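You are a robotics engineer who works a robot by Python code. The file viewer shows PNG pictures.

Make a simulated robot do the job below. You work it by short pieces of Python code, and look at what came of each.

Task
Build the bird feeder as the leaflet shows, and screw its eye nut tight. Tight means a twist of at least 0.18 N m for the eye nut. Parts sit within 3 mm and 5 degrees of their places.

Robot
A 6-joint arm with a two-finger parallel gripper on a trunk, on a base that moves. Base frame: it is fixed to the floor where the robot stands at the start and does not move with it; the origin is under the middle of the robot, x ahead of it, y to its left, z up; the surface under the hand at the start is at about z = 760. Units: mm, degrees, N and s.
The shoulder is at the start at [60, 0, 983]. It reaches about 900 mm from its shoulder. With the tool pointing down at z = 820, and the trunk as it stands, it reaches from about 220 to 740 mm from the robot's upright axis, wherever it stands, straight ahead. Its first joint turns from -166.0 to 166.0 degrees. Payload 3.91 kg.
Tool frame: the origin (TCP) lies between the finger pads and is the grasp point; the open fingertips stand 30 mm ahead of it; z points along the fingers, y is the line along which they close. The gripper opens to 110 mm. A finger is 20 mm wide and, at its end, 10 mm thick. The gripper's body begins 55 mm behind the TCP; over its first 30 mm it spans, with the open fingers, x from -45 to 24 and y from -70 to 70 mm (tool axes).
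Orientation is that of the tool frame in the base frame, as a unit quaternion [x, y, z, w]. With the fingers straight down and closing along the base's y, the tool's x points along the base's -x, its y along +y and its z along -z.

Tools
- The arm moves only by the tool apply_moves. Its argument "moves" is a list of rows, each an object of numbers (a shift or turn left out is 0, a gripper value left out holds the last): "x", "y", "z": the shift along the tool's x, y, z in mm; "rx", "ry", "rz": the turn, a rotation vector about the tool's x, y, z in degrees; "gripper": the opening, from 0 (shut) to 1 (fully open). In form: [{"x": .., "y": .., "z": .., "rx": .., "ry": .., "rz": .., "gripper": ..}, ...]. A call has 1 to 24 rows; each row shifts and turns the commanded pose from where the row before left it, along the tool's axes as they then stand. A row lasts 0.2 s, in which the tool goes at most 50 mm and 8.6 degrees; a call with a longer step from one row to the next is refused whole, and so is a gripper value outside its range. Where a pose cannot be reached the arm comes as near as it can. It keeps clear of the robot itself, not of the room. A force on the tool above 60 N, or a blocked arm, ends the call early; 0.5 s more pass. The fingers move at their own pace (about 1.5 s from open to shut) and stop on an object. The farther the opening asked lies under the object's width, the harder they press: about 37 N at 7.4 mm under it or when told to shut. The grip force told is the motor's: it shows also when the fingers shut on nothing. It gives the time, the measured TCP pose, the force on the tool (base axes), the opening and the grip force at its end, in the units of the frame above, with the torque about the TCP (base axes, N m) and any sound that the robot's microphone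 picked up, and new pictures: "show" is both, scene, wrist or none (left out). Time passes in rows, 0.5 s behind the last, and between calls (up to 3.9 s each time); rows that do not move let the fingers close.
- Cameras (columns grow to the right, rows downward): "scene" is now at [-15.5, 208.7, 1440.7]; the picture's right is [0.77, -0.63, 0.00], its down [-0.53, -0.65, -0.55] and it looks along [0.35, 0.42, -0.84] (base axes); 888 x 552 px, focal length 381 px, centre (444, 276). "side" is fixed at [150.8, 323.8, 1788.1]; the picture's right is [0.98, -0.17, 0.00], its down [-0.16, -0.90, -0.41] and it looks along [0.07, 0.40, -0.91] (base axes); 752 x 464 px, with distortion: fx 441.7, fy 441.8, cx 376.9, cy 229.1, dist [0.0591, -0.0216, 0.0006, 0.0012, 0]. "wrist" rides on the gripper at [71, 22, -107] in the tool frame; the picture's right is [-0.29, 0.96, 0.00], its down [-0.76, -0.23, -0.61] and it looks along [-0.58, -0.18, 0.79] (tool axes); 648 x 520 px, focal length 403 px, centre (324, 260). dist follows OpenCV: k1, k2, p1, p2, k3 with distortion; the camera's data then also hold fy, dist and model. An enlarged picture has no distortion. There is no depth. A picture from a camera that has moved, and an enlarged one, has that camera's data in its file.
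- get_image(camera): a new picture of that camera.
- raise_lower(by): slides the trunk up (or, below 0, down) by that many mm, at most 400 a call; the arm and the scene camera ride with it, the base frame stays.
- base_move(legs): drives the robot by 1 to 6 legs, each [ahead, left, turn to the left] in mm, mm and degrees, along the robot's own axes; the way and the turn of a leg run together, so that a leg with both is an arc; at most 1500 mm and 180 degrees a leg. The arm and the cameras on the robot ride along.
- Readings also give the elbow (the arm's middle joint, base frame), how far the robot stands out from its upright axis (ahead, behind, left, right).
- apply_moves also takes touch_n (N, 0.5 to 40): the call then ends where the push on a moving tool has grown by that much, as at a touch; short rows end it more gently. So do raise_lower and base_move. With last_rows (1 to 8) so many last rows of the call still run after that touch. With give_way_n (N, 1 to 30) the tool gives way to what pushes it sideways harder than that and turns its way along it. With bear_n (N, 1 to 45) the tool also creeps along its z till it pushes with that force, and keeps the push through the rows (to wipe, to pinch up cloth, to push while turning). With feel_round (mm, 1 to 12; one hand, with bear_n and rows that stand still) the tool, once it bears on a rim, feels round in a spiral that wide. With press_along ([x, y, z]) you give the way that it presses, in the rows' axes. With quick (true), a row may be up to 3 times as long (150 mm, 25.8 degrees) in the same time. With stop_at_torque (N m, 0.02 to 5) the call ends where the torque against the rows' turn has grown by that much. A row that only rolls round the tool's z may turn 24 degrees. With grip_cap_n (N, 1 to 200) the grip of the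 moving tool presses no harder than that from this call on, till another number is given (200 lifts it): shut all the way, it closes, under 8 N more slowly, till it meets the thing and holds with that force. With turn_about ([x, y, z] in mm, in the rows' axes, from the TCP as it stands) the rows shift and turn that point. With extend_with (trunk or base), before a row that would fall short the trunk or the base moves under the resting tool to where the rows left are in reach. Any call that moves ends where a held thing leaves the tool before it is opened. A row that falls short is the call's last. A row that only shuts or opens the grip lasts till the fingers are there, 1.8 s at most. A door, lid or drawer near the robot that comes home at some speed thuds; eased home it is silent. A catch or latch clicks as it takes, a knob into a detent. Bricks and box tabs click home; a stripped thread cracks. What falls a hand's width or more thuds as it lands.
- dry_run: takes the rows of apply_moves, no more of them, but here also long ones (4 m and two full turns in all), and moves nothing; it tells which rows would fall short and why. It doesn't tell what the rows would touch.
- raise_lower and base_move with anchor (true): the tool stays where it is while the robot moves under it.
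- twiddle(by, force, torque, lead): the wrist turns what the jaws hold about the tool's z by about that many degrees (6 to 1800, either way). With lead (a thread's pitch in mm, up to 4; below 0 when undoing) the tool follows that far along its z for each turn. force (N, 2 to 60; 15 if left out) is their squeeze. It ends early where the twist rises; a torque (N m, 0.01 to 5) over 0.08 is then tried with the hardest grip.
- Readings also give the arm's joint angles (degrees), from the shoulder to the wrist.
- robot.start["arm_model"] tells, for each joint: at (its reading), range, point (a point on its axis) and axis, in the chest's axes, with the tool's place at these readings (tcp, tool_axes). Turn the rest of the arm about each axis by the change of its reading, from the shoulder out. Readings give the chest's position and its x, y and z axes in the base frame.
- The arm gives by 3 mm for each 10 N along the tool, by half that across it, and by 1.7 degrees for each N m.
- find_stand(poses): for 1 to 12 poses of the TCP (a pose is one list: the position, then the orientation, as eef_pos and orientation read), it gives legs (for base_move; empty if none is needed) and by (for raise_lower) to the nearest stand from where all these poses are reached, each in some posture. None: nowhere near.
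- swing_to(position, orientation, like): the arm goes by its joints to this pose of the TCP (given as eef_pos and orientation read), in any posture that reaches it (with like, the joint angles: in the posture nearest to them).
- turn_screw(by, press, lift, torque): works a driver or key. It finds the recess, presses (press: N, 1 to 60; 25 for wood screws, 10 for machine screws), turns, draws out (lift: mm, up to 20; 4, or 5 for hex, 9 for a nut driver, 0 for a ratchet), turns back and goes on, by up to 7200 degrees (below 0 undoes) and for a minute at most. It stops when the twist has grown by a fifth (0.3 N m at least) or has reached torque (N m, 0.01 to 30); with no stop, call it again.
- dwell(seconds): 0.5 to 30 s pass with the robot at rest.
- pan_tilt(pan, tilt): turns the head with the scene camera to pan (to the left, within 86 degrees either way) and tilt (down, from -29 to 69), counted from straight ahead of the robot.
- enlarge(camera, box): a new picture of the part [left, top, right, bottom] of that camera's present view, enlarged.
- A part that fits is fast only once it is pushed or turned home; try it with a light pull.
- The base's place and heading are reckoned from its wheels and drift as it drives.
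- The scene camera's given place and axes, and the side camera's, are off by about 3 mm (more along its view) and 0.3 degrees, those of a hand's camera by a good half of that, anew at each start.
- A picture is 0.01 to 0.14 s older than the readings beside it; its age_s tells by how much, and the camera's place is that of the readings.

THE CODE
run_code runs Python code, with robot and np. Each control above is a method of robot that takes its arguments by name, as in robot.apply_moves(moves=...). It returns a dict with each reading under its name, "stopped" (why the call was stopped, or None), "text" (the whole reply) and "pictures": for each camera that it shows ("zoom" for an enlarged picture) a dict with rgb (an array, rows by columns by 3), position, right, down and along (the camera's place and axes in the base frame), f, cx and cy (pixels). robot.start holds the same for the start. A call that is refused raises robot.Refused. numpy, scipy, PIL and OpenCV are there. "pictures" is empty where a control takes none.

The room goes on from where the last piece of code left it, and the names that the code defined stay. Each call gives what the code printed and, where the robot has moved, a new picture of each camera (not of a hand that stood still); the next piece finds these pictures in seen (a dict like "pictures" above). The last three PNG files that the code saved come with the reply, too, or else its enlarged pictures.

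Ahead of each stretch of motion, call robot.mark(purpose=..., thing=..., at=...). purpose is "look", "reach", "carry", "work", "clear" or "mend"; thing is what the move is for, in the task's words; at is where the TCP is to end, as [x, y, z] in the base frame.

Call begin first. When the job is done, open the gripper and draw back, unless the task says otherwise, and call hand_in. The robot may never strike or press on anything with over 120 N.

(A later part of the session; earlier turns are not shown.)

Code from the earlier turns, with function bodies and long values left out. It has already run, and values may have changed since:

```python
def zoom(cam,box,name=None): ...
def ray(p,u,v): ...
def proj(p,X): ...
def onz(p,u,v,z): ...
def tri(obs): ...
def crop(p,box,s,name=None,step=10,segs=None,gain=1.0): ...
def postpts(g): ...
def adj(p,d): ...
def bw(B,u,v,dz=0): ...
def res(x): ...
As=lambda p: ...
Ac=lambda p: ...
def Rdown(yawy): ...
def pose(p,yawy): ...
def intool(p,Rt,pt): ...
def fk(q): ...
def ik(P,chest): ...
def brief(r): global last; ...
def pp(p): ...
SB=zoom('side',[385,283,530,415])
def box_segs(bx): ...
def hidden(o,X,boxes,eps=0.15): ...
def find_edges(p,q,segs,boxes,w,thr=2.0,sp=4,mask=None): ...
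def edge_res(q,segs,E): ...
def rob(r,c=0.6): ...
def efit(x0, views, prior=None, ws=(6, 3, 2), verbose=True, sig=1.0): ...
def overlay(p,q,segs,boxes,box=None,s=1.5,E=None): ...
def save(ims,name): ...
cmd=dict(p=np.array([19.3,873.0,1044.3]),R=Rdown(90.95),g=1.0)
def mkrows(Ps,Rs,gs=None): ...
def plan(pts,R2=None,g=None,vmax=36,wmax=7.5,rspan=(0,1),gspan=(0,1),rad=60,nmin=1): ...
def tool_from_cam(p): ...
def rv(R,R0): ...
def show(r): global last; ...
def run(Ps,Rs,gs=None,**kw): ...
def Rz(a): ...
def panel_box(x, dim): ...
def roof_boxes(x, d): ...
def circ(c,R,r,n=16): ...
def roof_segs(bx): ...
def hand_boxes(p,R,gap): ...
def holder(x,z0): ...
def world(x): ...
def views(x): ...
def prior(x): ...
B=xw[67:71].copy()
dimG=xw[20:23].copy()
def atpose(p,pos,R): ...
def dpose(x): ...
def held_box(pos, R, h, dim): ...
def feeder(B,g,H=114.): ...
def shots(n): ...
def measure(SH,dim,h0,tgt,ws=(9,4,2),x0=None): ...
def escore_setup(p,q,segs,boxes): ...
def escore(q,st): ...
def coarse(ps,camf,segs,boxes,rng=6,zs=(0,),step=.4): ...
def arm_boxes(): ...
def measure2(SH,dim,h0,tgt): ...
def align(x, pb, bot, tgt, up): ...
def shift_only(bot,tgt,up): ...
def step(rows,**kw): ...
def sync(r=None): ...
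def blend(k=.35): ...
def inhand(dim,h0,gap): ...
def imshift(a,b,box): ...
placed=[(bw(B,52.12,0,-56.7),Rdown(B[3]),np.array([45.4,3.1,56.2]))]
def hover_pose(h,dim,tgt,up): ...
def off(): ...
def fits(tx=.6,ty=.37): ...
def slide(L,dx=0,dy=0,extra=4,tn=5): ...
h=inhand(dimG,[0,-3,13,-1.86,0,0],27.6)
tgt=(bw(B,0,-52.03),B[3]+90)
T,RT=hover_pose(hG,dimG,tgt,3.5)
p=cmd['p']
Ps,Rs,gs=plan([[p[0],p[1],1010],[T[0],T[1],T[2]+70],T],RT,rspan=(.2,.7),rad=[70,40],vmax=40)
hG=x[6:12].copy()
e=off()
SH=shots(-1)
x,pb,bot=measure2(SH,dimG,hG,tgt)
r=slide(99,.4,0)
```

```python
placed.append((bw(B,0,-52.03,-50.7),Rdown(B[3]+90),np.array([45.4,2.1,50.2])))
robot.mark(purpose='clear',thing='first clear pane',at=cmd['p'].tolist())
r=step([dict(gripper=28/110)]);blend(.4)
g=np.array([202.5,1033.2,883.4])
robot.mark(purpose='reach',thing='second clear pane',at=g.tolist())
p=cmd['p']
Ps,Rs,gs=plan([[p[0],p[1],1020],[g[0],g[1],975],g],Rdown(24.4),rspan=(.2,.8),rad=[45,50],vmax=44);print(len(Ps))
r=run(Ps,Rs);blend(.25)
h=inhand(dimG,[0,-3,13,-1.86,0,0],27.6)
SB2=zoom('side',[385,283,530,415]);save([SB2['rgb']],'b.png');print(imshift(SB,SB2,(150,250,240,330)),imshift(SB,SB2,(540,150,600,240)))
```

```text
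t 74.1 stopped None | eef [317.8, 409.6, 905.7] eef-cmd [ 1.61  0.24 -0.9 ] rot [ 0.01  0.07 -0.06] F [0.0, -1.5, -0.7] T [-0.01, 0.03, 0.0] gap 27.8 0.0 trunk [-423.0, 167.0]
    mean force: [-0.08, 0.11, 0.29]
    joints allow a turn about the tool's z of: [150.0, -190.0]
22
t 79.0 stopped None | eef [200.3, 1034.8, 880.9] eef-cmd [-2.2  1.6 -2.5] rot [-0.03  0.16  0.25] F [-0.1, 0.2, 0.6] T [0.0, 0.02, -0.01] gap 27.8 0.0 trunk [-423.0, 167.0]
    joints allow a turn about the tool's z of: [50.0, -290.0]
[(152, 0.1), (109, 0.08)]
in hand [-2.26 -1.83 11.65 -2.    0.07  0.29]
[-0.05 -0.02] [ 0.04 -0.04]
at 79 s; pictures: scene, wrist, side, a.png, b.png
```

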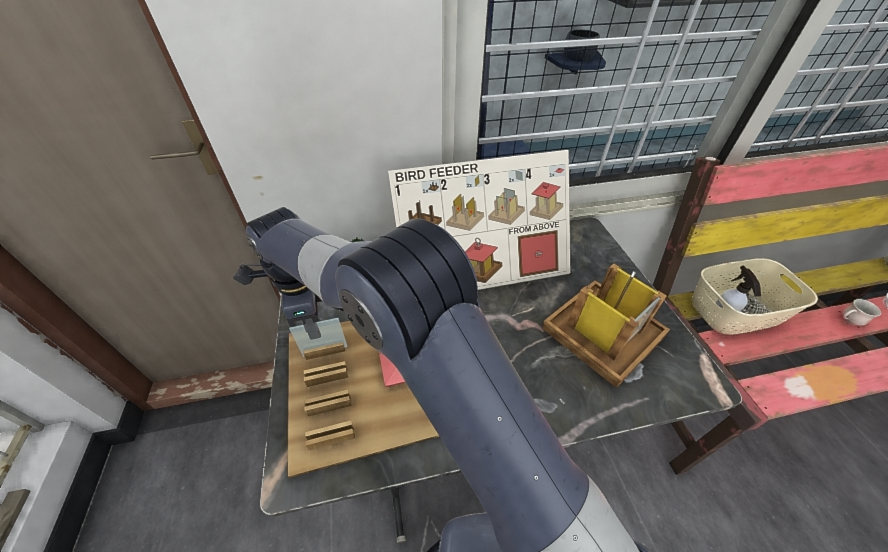

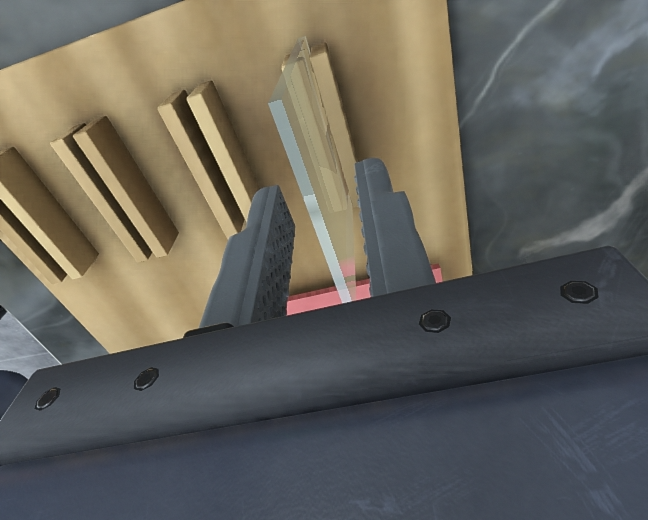

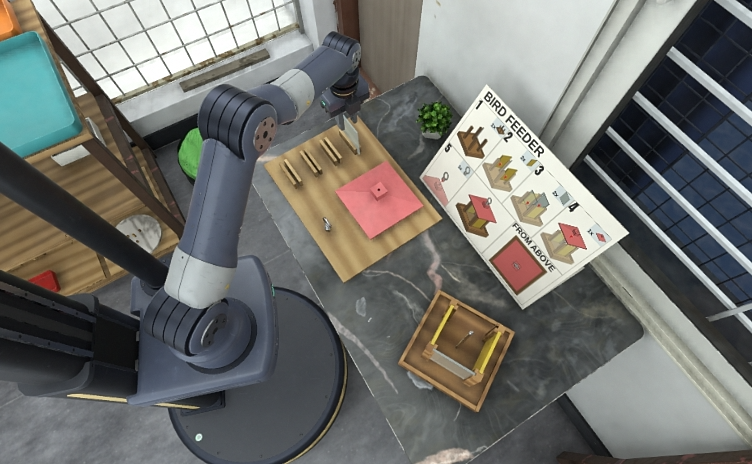

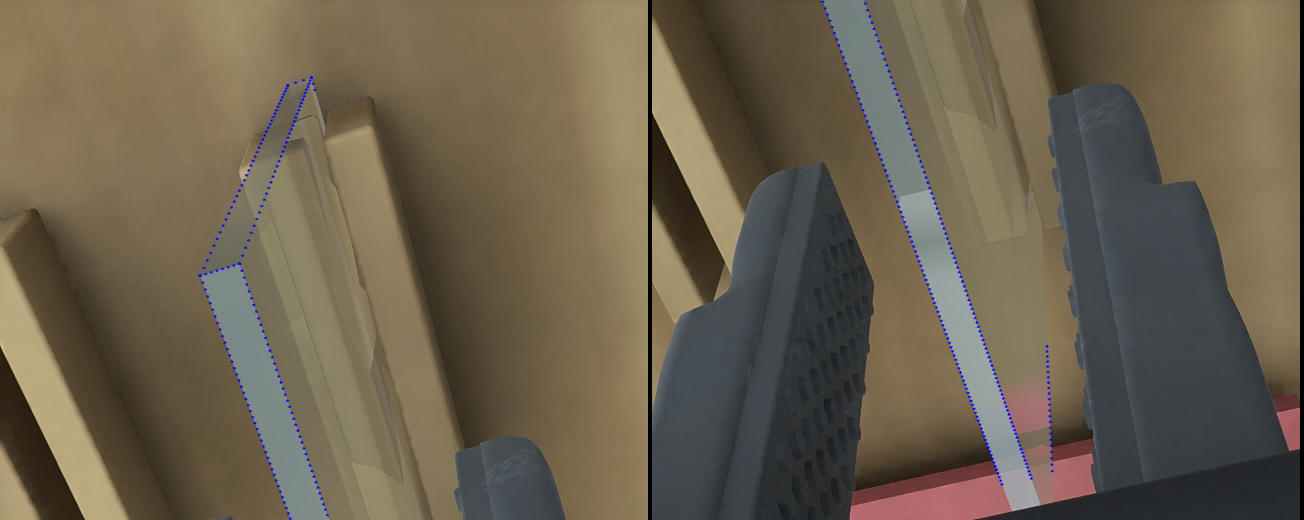

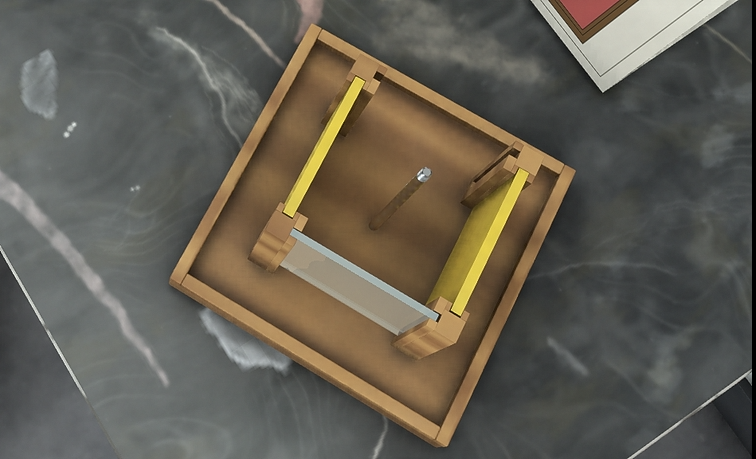

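```python
r=step([dict(x=-1.2,y=1.2,z=-.8,gripper=.12),dict(gripper=0)])
assert 1.5<r['finger_gap']<4.6
hG=inhand(dimG,[h[0]+1.2,-.2,h[2]+.8,0,h[4],0],4);blend(.2)
hG[1]=-.15;hG[3]=0;hG[5]=.1
tgt=(bw(B,0,52.03),B[3]+90)
foff=np.array([.8,.5,-.6])
T,RT=hover_pose(hG,dimG,tgt,3.5)
robot.mark(purpose='carry',thing='second clear pane',at=(T-[0,0,104.5]).tolist())
p=cmd['p'];Ps,Rs,gs=plan([[p[0],p[1],1010],[T[0],T[1],T[2]+50],T],RT,rspan=(.2,.75),rad=[60,35],vmax=40);print(len(Ps))
r=run(Ps,Rs)
SH=shots(1);x,pb,bot=measure2(SH,dimG,hG,tgt);print(fits())
```

```text
t 79.6 stopped None | eef [201.8, 1033.7, 882.1] eef-cmd [-1.74  0.7  -1.47] rot [-0.03  0.12  0.19] F [0.1, 0.3, -0.1] T [0.04, 0.0, -0.02] gap 2.9 36.6 trunk [-423.0, 167.0]
    joints allow a turn about the tool's z of: [50.0, -290.0]
[(148, 0.09), (27, 0.07)]
in hand [-1.01 -0.31 12.6  -0.48  0.09  0.21]
22
t 84.4 stopped None | eef [388.0, 487.3, 1010.3] eef-cmd [1.84 0.21 0.57] rot [-0.3   0.08 -0.08] F [-0.1, 0.8, -0.5] T [0.04, 0.0, 0.02] gap 2.6 37.0 trunk [-423.0, 167.0]
    joints allow a turn about the tool's z of: [140.0, -200.0]
coarse [ 0.8 -0.4  0. ]
[(642, 0.13), (720, 0.16), (295, 0.28), (403, 0.23), (393, 0.16), (631, 0.15)]
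tool-cmd [ 1.03 -0.21  0.03 -0.21  0.13 -0.06] held [-0.97 -0.17 12.26 -0.01  0.08  0.1 ]
cams [ 0.43 -3.93 -2.51 -0.13  0.08 -0.13] [ 0.46 -1.48  2.03 -0.33 -0.06 -0.09]
bottom centre off (along, across, down) [-1.25  0.95 -3.27] rot (tool axes) [ 0.23 -0.05  0.06]
False
at 84 s; pictures: scene, wrist, side, a.png, b.png
```

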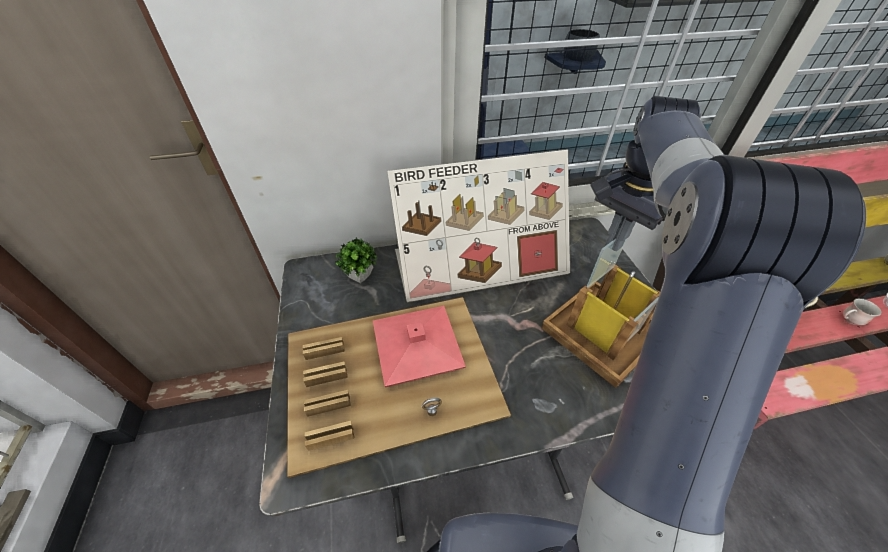

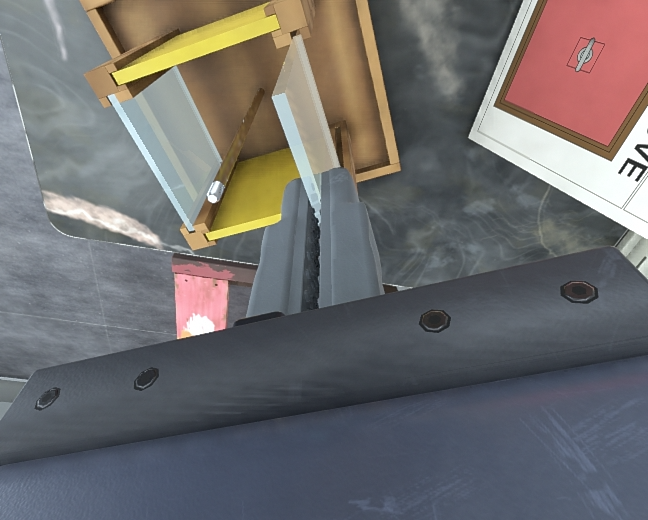

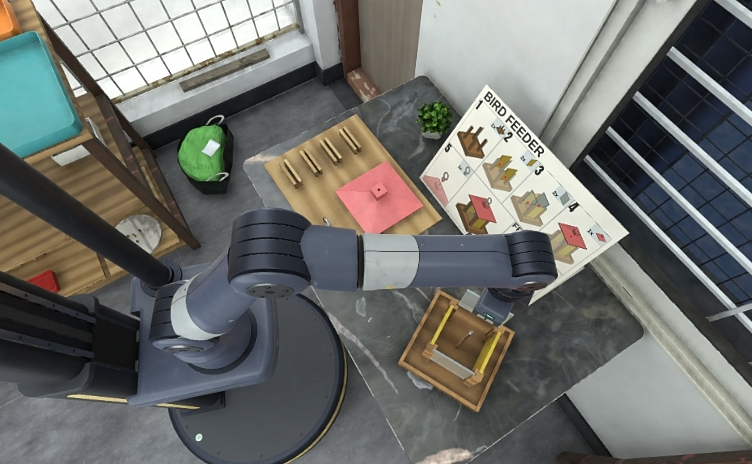

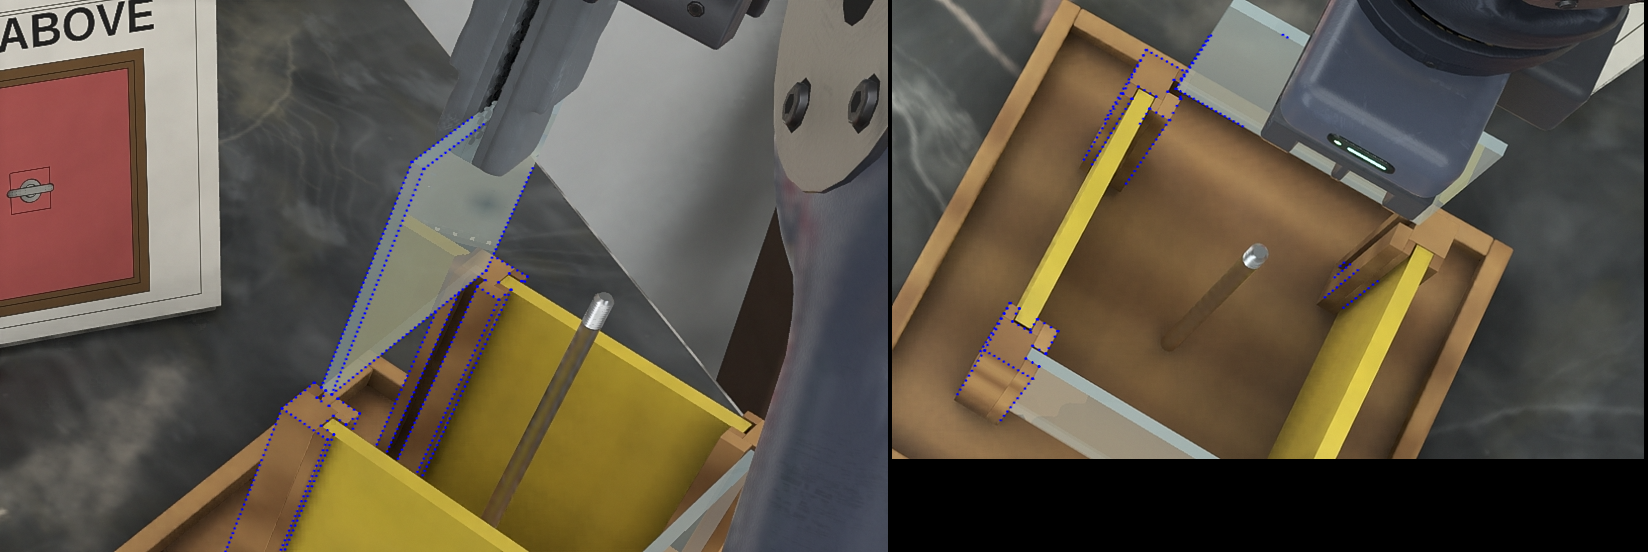

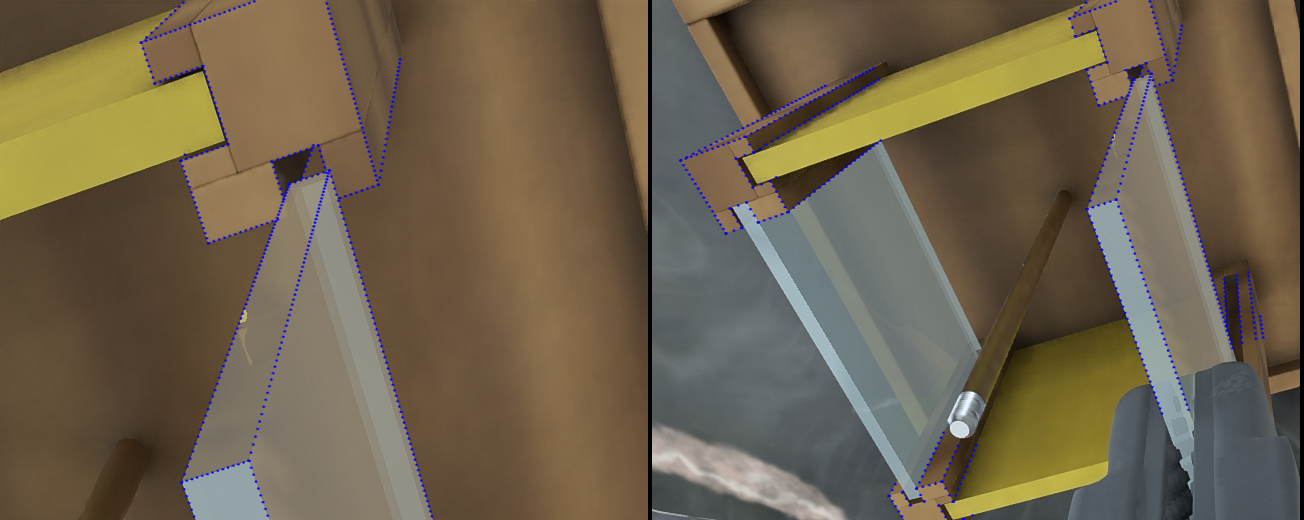

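```python
hG=x[6:12].copy();e=off()
r=step([dict(x=float(-.9*e[0]),y=float(-.9*e[1]),z=1.2)])
SH=shots(1);x,pb,bot=measure2(SH,dimG,hG,tgt);print(fits())
if fits():
    r=step([dict(z=0)]*4,bear_n=3);cmd['p'][2]-=5.0
```

```text
t 85.1 stopped None | eef [385.8, 486.8, 1009.0] eef-cmd [ 1.04 -0.38  0.47] rot [-0.05  0.11 -0.3 ] F [-0.3, -0.9, -0.8] T [0.0, 0.0, -0.02] gap 2.6 37.0 trunk [-423.0, 167.0]
    joints allow a turn about the tool's z of: [140.0, -200.0]
coarse [ 1.2 -0.4  0. ]
[(639, 0.14), (727, 0.17), (287, 0.3), (391, 0.22), (374, 0.15), (609, 0.14)]
tool-cmd [ 1.36 -0.22  0.23 -0.2   0.11 -0.08] held [-0.97 -0.17 12.27 -0.02  0.08  0.1 ]
cams [ 0.45 -4.44 -2.29 -0.1   0.08 -0.13] [ 0.43 -1.43  1.95 -0.34 -0.06 -0.1 ]
bottom centre off (along, across, down) [-0.4   0.34 -2.26] rot (tool axes) [ 0.21 -0.06  0.08]
False
at 85 s; pictures: scene, wrist, side, a.png, b.png
```

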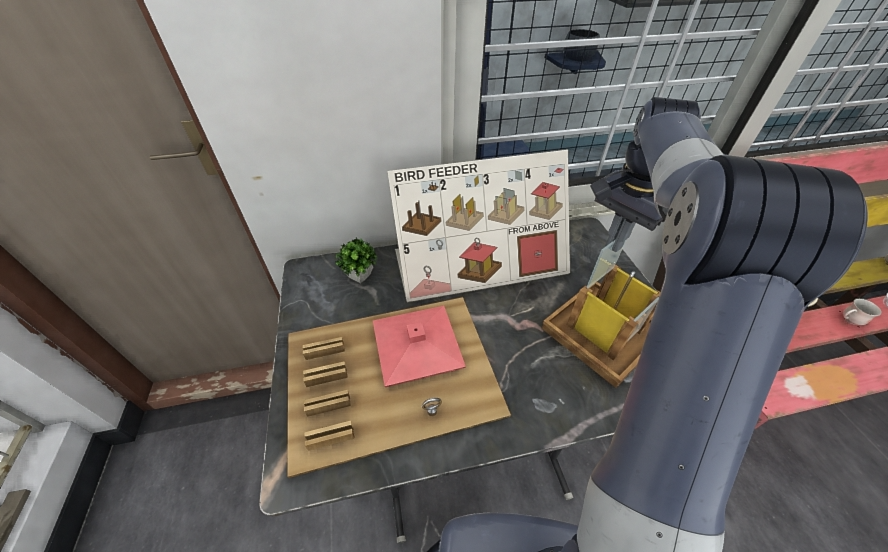

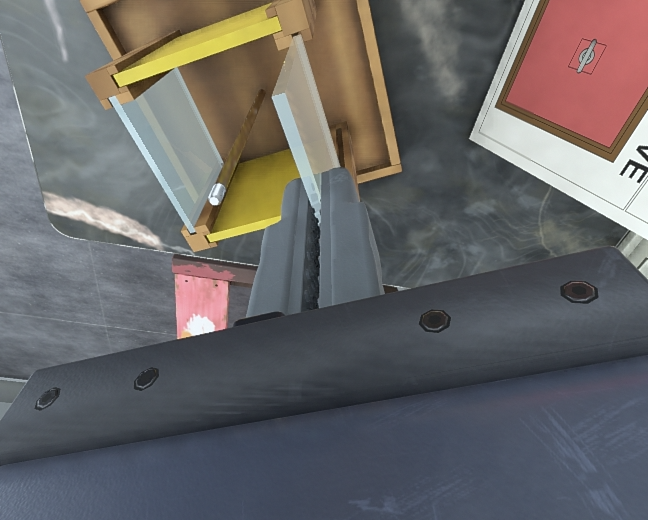

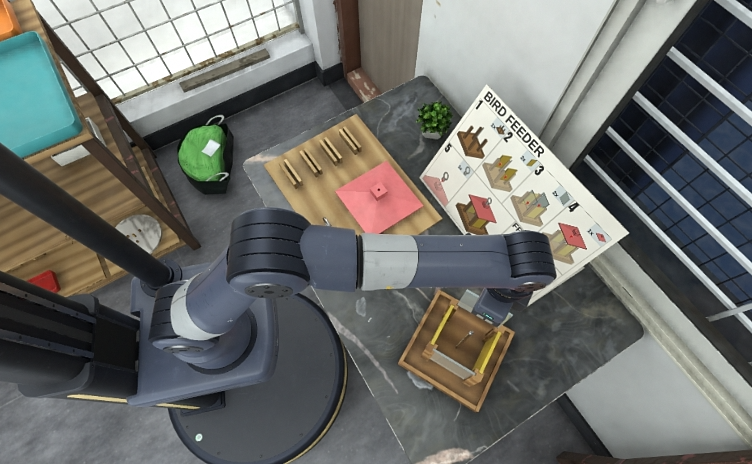

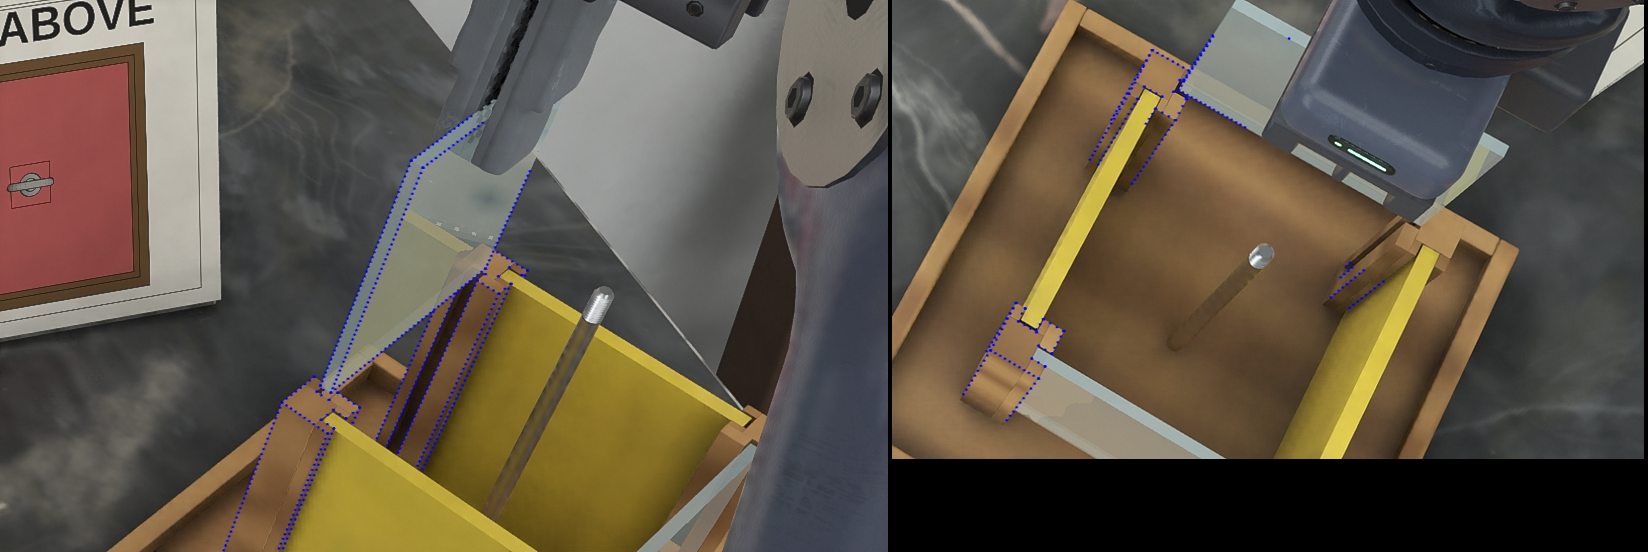

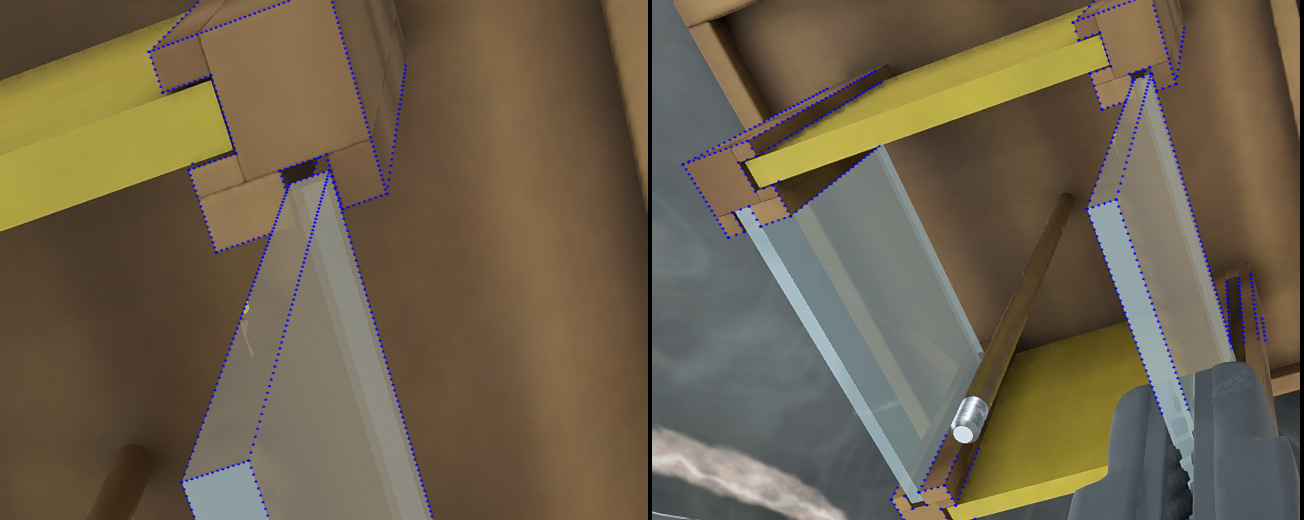

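```python
r=step([dict(x=.3,y=-.27,z=.6)])
SH=shots(1);x,pb,bot=measure2(SH,dimG,hG,tgt);print(fits())
if fits():
    r=step([dict(z=0)]*4,bear_n=3);cmd['p'][2]-=5.0
```

```text
t 85.3 stopped None | eef [385.7, 486.7, 1009.1] eef-cmd [ 1.35 -0.47  1.17] rot [-0.09  0.   -0.3 ] F [0.3, 0.0, -0.1] T [0.01, -0.02, -0.03] gap 2.6 37.0 trunk [-423.0, 167.0]
    joints allow a turn about the tool's z of: [140.0, -200.0]
coarse [ 0.4 -0.4  2. ]
[(626, 0.13), (718, 0.17), (280, 0.31), (395, 0.21), (374, 0.15), (600, 0.15)]
tool-cmd [ 0.73 -0.19  0.99 -0.21  0.09 -0.08] held [-0.98 -0.18 12.32 -0.02  0.08  0.1 ]
cams [ 0.36 -4.09 -2.58 -0.12  0.07 -0.13] [ 0.43 -1.45  1.91 -0.34 -0.07 -0.1 ]
bottom centre off (along, across, down) [ 0.35 -0.31 -2.37] rot (tool axes) [ 0.2  -0.08  0.08]
False
at 85 s; pictures: scene, wrist, side, a.png, b.png
```

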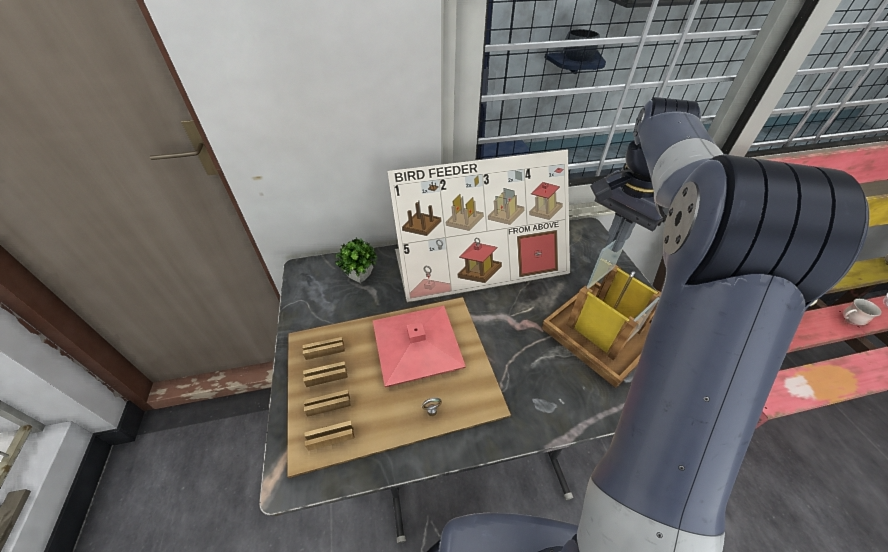

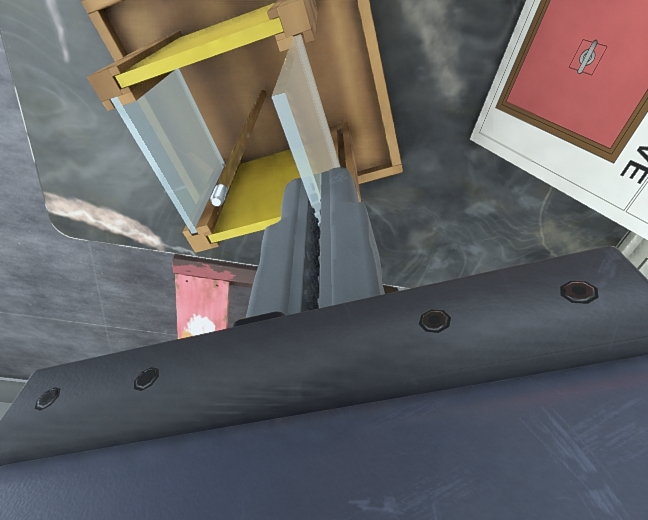

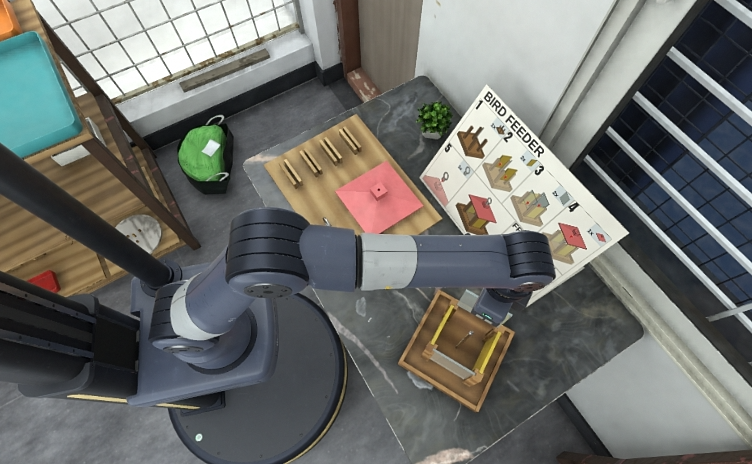

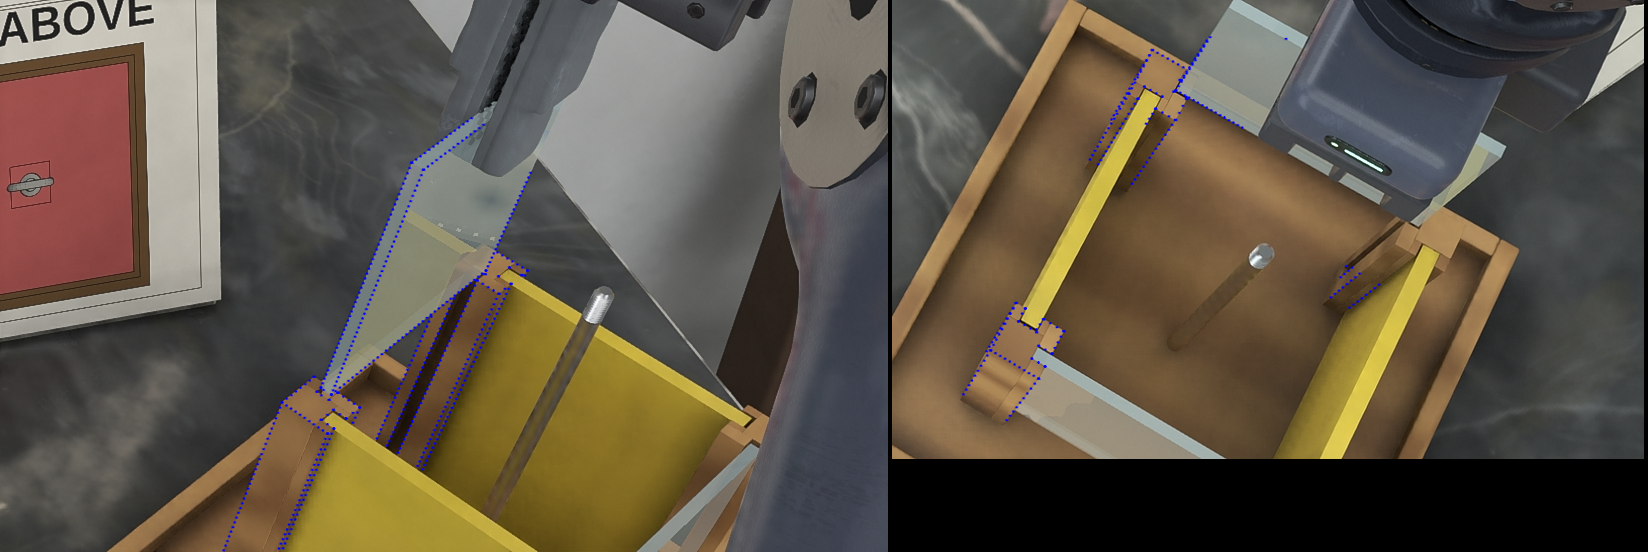

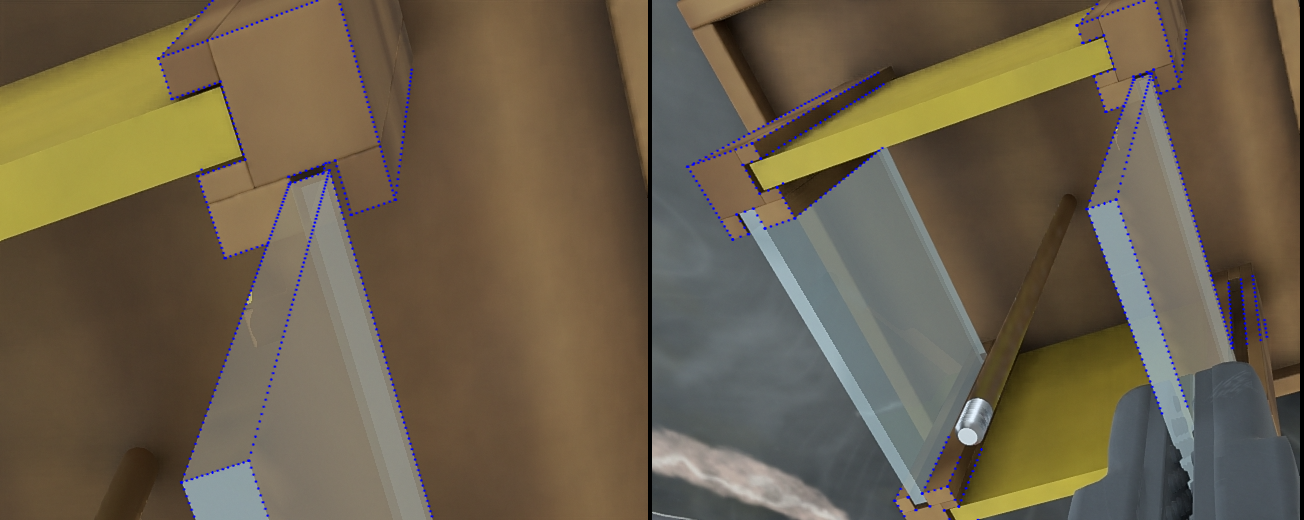

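```python
r=step([dict(z=0)]*5,bear_n=3);cmd['p'][2]-=6.0
SH=shots(1);x,pb,bot=measure2(SH,dimG,hG,tgt)
```

```text
t 86.8 stopped None | eef [385.8, 487.4, 1002.9] eef-cmd [ 1.45  0.23 -5.03] rot [-0.09  0.   -0.08] F [-0.2, -0.5, 0.5] T [0.03, -0.02, 0.01] gap 2.6 36.7 trunk [-423.0, 167.0]
    mean force: [0.07, 0.28, -0.48]
    joints allow a turn about the tool's z of: [140.0, -200.0]
coarse [0.4 0.  2. ]
[(617, 0.14), (718, 0.16), (268, 0.31), (390, 0.21), (357, 0.14), (581, 0.15)]
tool-cmd [ 0.3  -0.17  0.72 -0.18  0.05 -0.05] held [-0.97 -0.18 12.27 -0.1   0.06  0.06]
cams [ 0.3  -4.19 -3.12 -0.11  0.06 -0.11] [ 0.61 -1.48  1.99 -0.34 -0.05 -0.1 ]
bottom centre off (along, across, down) [ 0.64 -0.33  3.85] rot (tool axes) [ 0.07 -0.11  0.01]
at 87 s; pictures: scene, wrist, side, a.png, b.png
```

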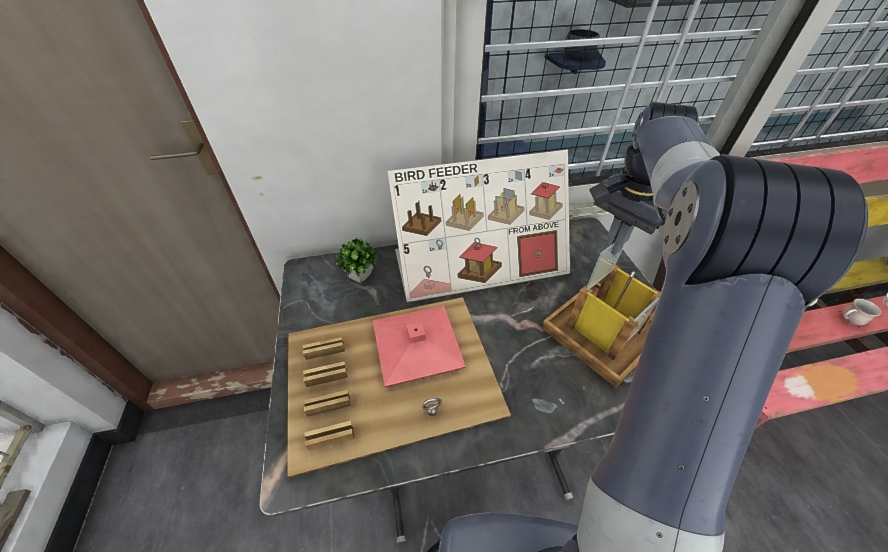

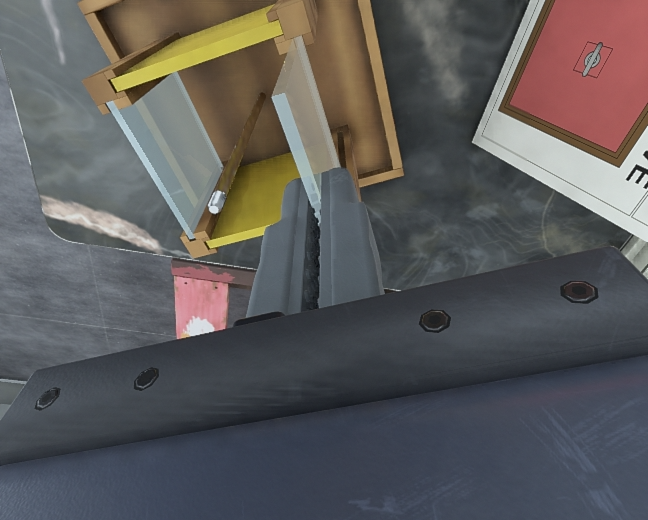

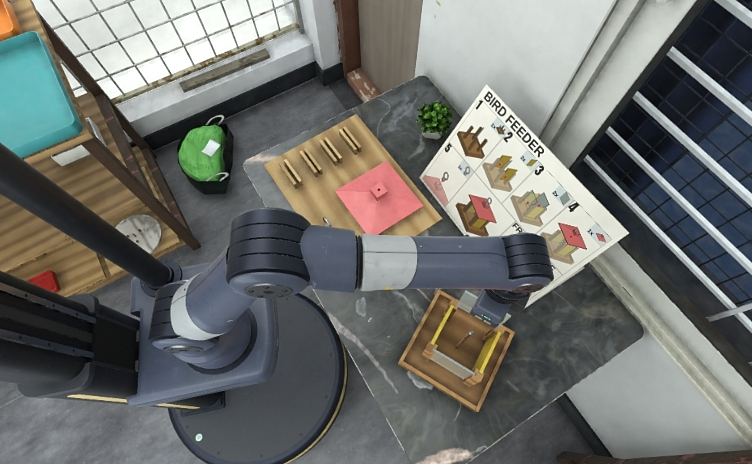

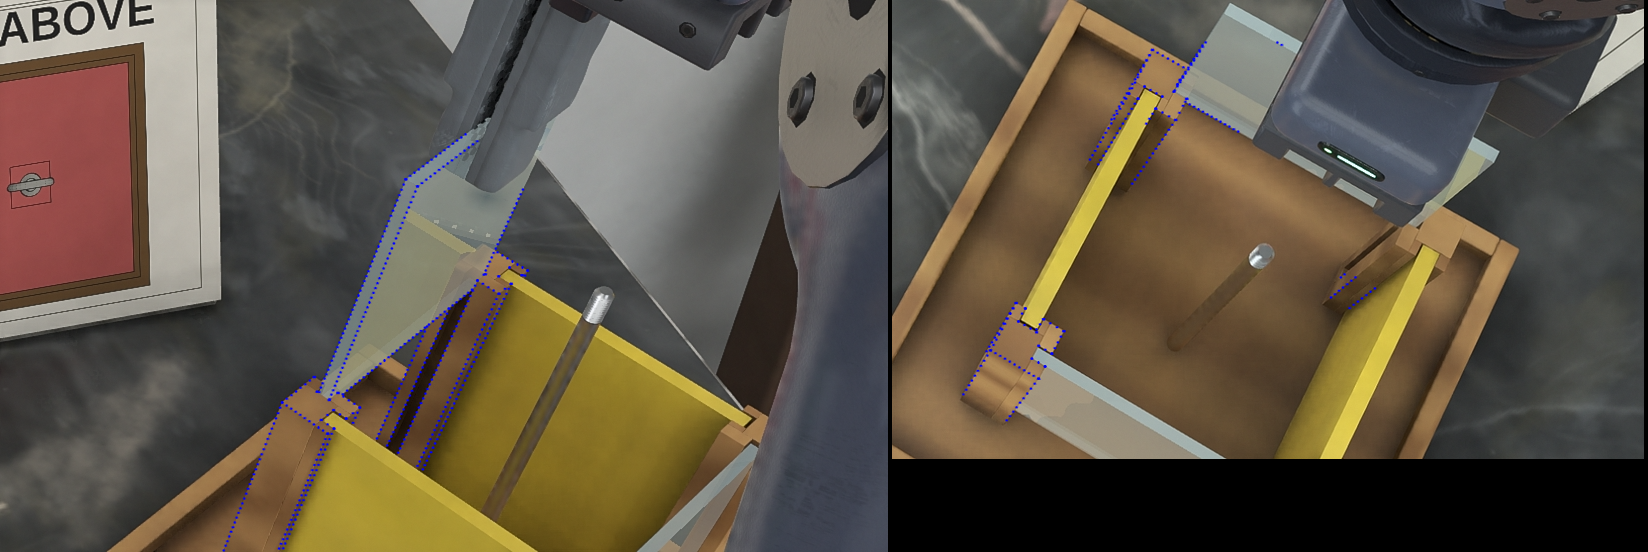

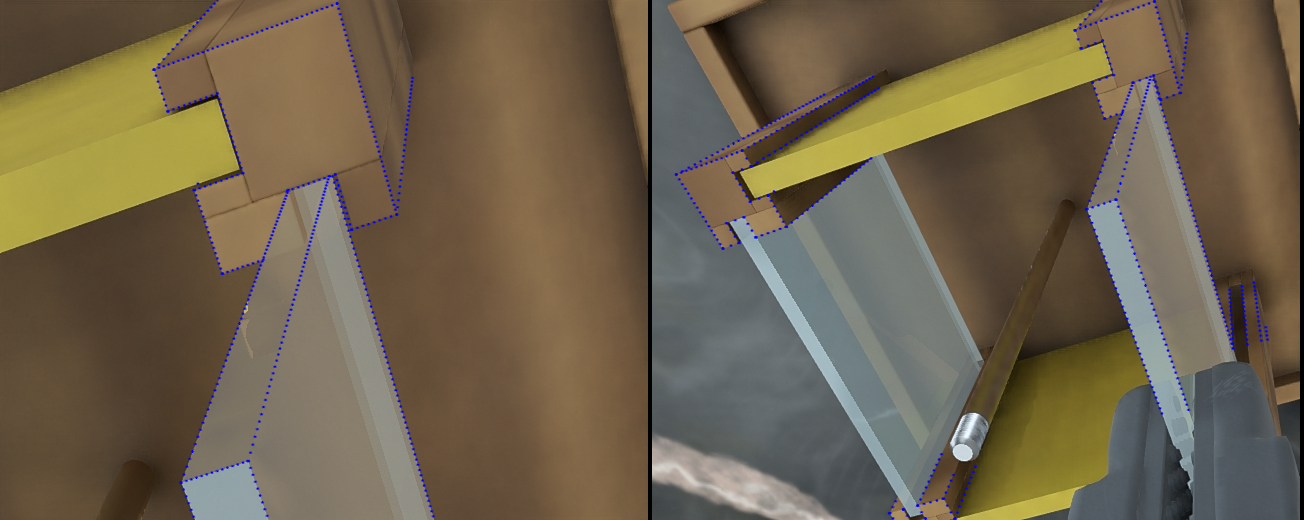

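```python
r=slide(97,-.5,.4)
a=zoom('scene',[535,235,683,327],'a.png');RS2=zoom('scene',[345,298,493,390],'b.png');c=zoom('scene',[440,165,588,257],'c.png')
```

```text
t 92.2 stopped stopped in row 12: the force on the tool changed by as much as was asked; the commanded pose now lies on the row's line, as far along as the tool got | eef [386.0, 486.3, 906.5] eef-cmd [ 0.89 -0.74  5.57] rot [-0.09  0.   -0.08] F [0.7, 0.9, 0.1] T [0.01, 0.01, -0.02] gap 2.6 37.2 trunk [-423.0, 167.0]
    joints allow a turn about the tool's z of: [140.0, -200.0]
    stopped in row 12: the force on the tool changed by as much as was asked; the commanded pose now lies on the row's line, as far along as the tool got
at 92 s; pictures: scene, wrist, side, a.png, b.png, c.png
```

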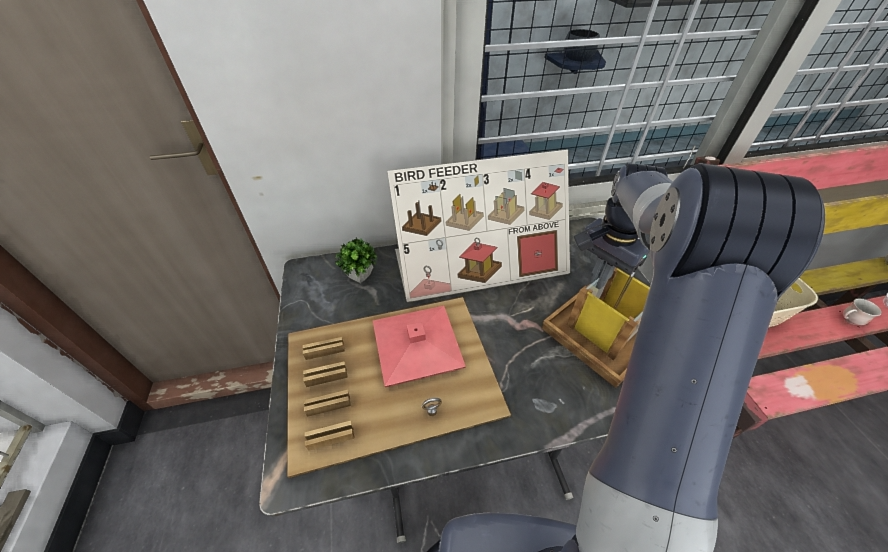

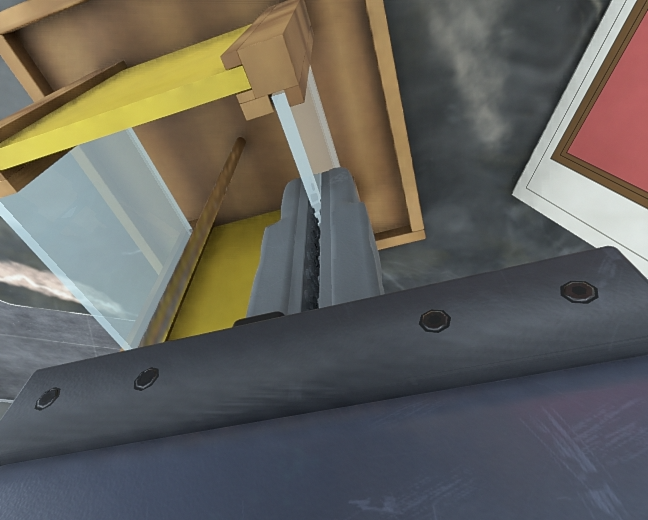

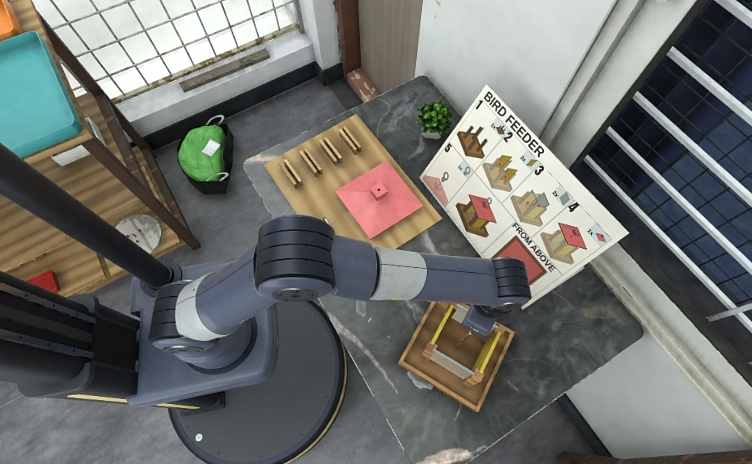

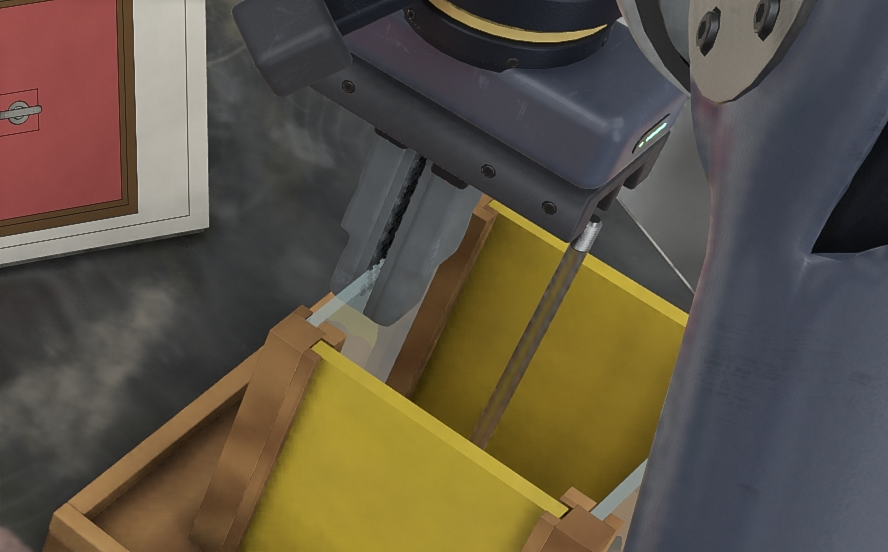

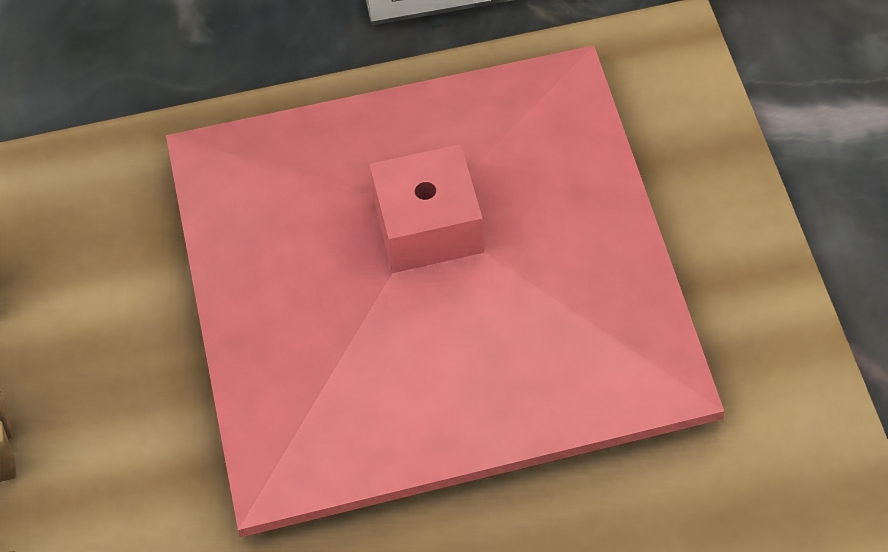

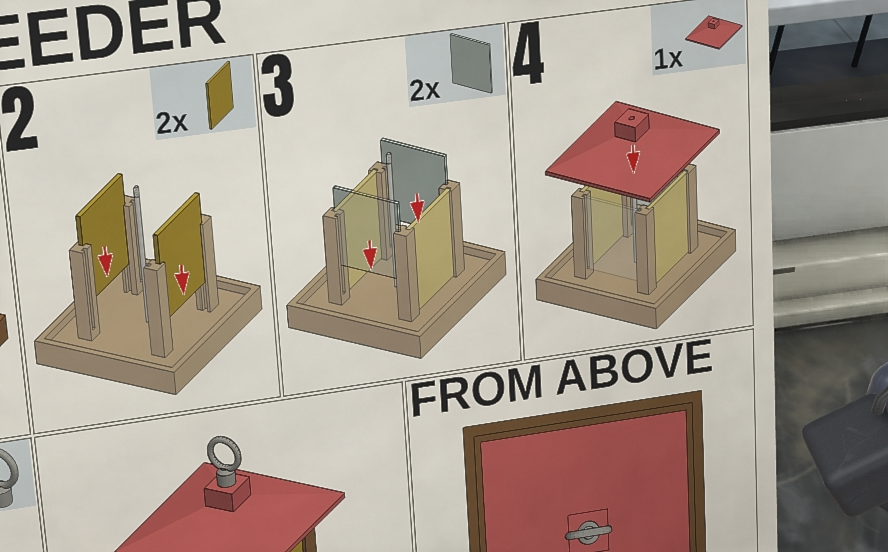

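```python
placed.append((bw(B,0,52.03,-50.7),Rdown(B[3]+90),np.array([45.4,2.1,50.2])))
robot.mark(purpose='clear',thing='second clear pane',at=cmd['p'].tolist())
r=step([dict(gripper=28/110)]);blend(.3)
g=np.array([248.33+.9,845.23-.8,838.9])
robot.mark(purpose='reach',thing='roof',at=g.tolist())
p=cmd['p']
Ps,Rs,gs=plan([[p[0],p[1],985],[g[0],g[1],935],g],Rdown(24.4),g=54/110,gspan=(.2,.7),rspan=(.2,.8),rad=[40,50],vmax=42);print(len(Ps))
r=run(Ps,Rs,gs);blend(.25)
RW=[zoom('wrist',[160,0,488,263],'a.png'),zoom('wrist',[220,130,440,306],'c.png')]
SB2=zoom('side',[385,283,530,415]);FC=zoom('scene',[530,250,710,390]);save([SB2['rgb'],FC['rgb']],'b.png');print(imshift(SB,SB2,(150,250,240,330)),imshift(SB,SB2,(540,150,600,240)))
```

```text
t 93.0 stopped None | eef [386.0, 486.4, 906.7] eef-cmd [ 0.89 -0.65  0.2 ] rot [-0.05  0.11 -0.08] F [-0.1, -0.2, 0.6] T [0.02, -0.02, 0.04] gap 27.6 0.1 trunk [-423.0, 167.0]
    mean force: [-0.11, 0.18, 0.07]
    joints allow a turn about the tool's z of: [140.0, -200.0]
15
t 96.8 stopped None | eef [251.5, 843.5, 836.5] eef-cmd [ 2.27 -0.93 -2.4 ] rot [-0.06 -0.1   0.1 ] F [0.0, -0.7, 0.2] T [0.01, -0.02, -0.01] gap 54.3 0.0 trunk [-423.0, 167.0]
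    joints allow a turn about the tool's z of: [70.0, -270.0]
[-0.05 -0.03] [ 0.09 -0.03]
at 97 s; pictures: scene, wrist, side, a.png, c.png, b.png
```

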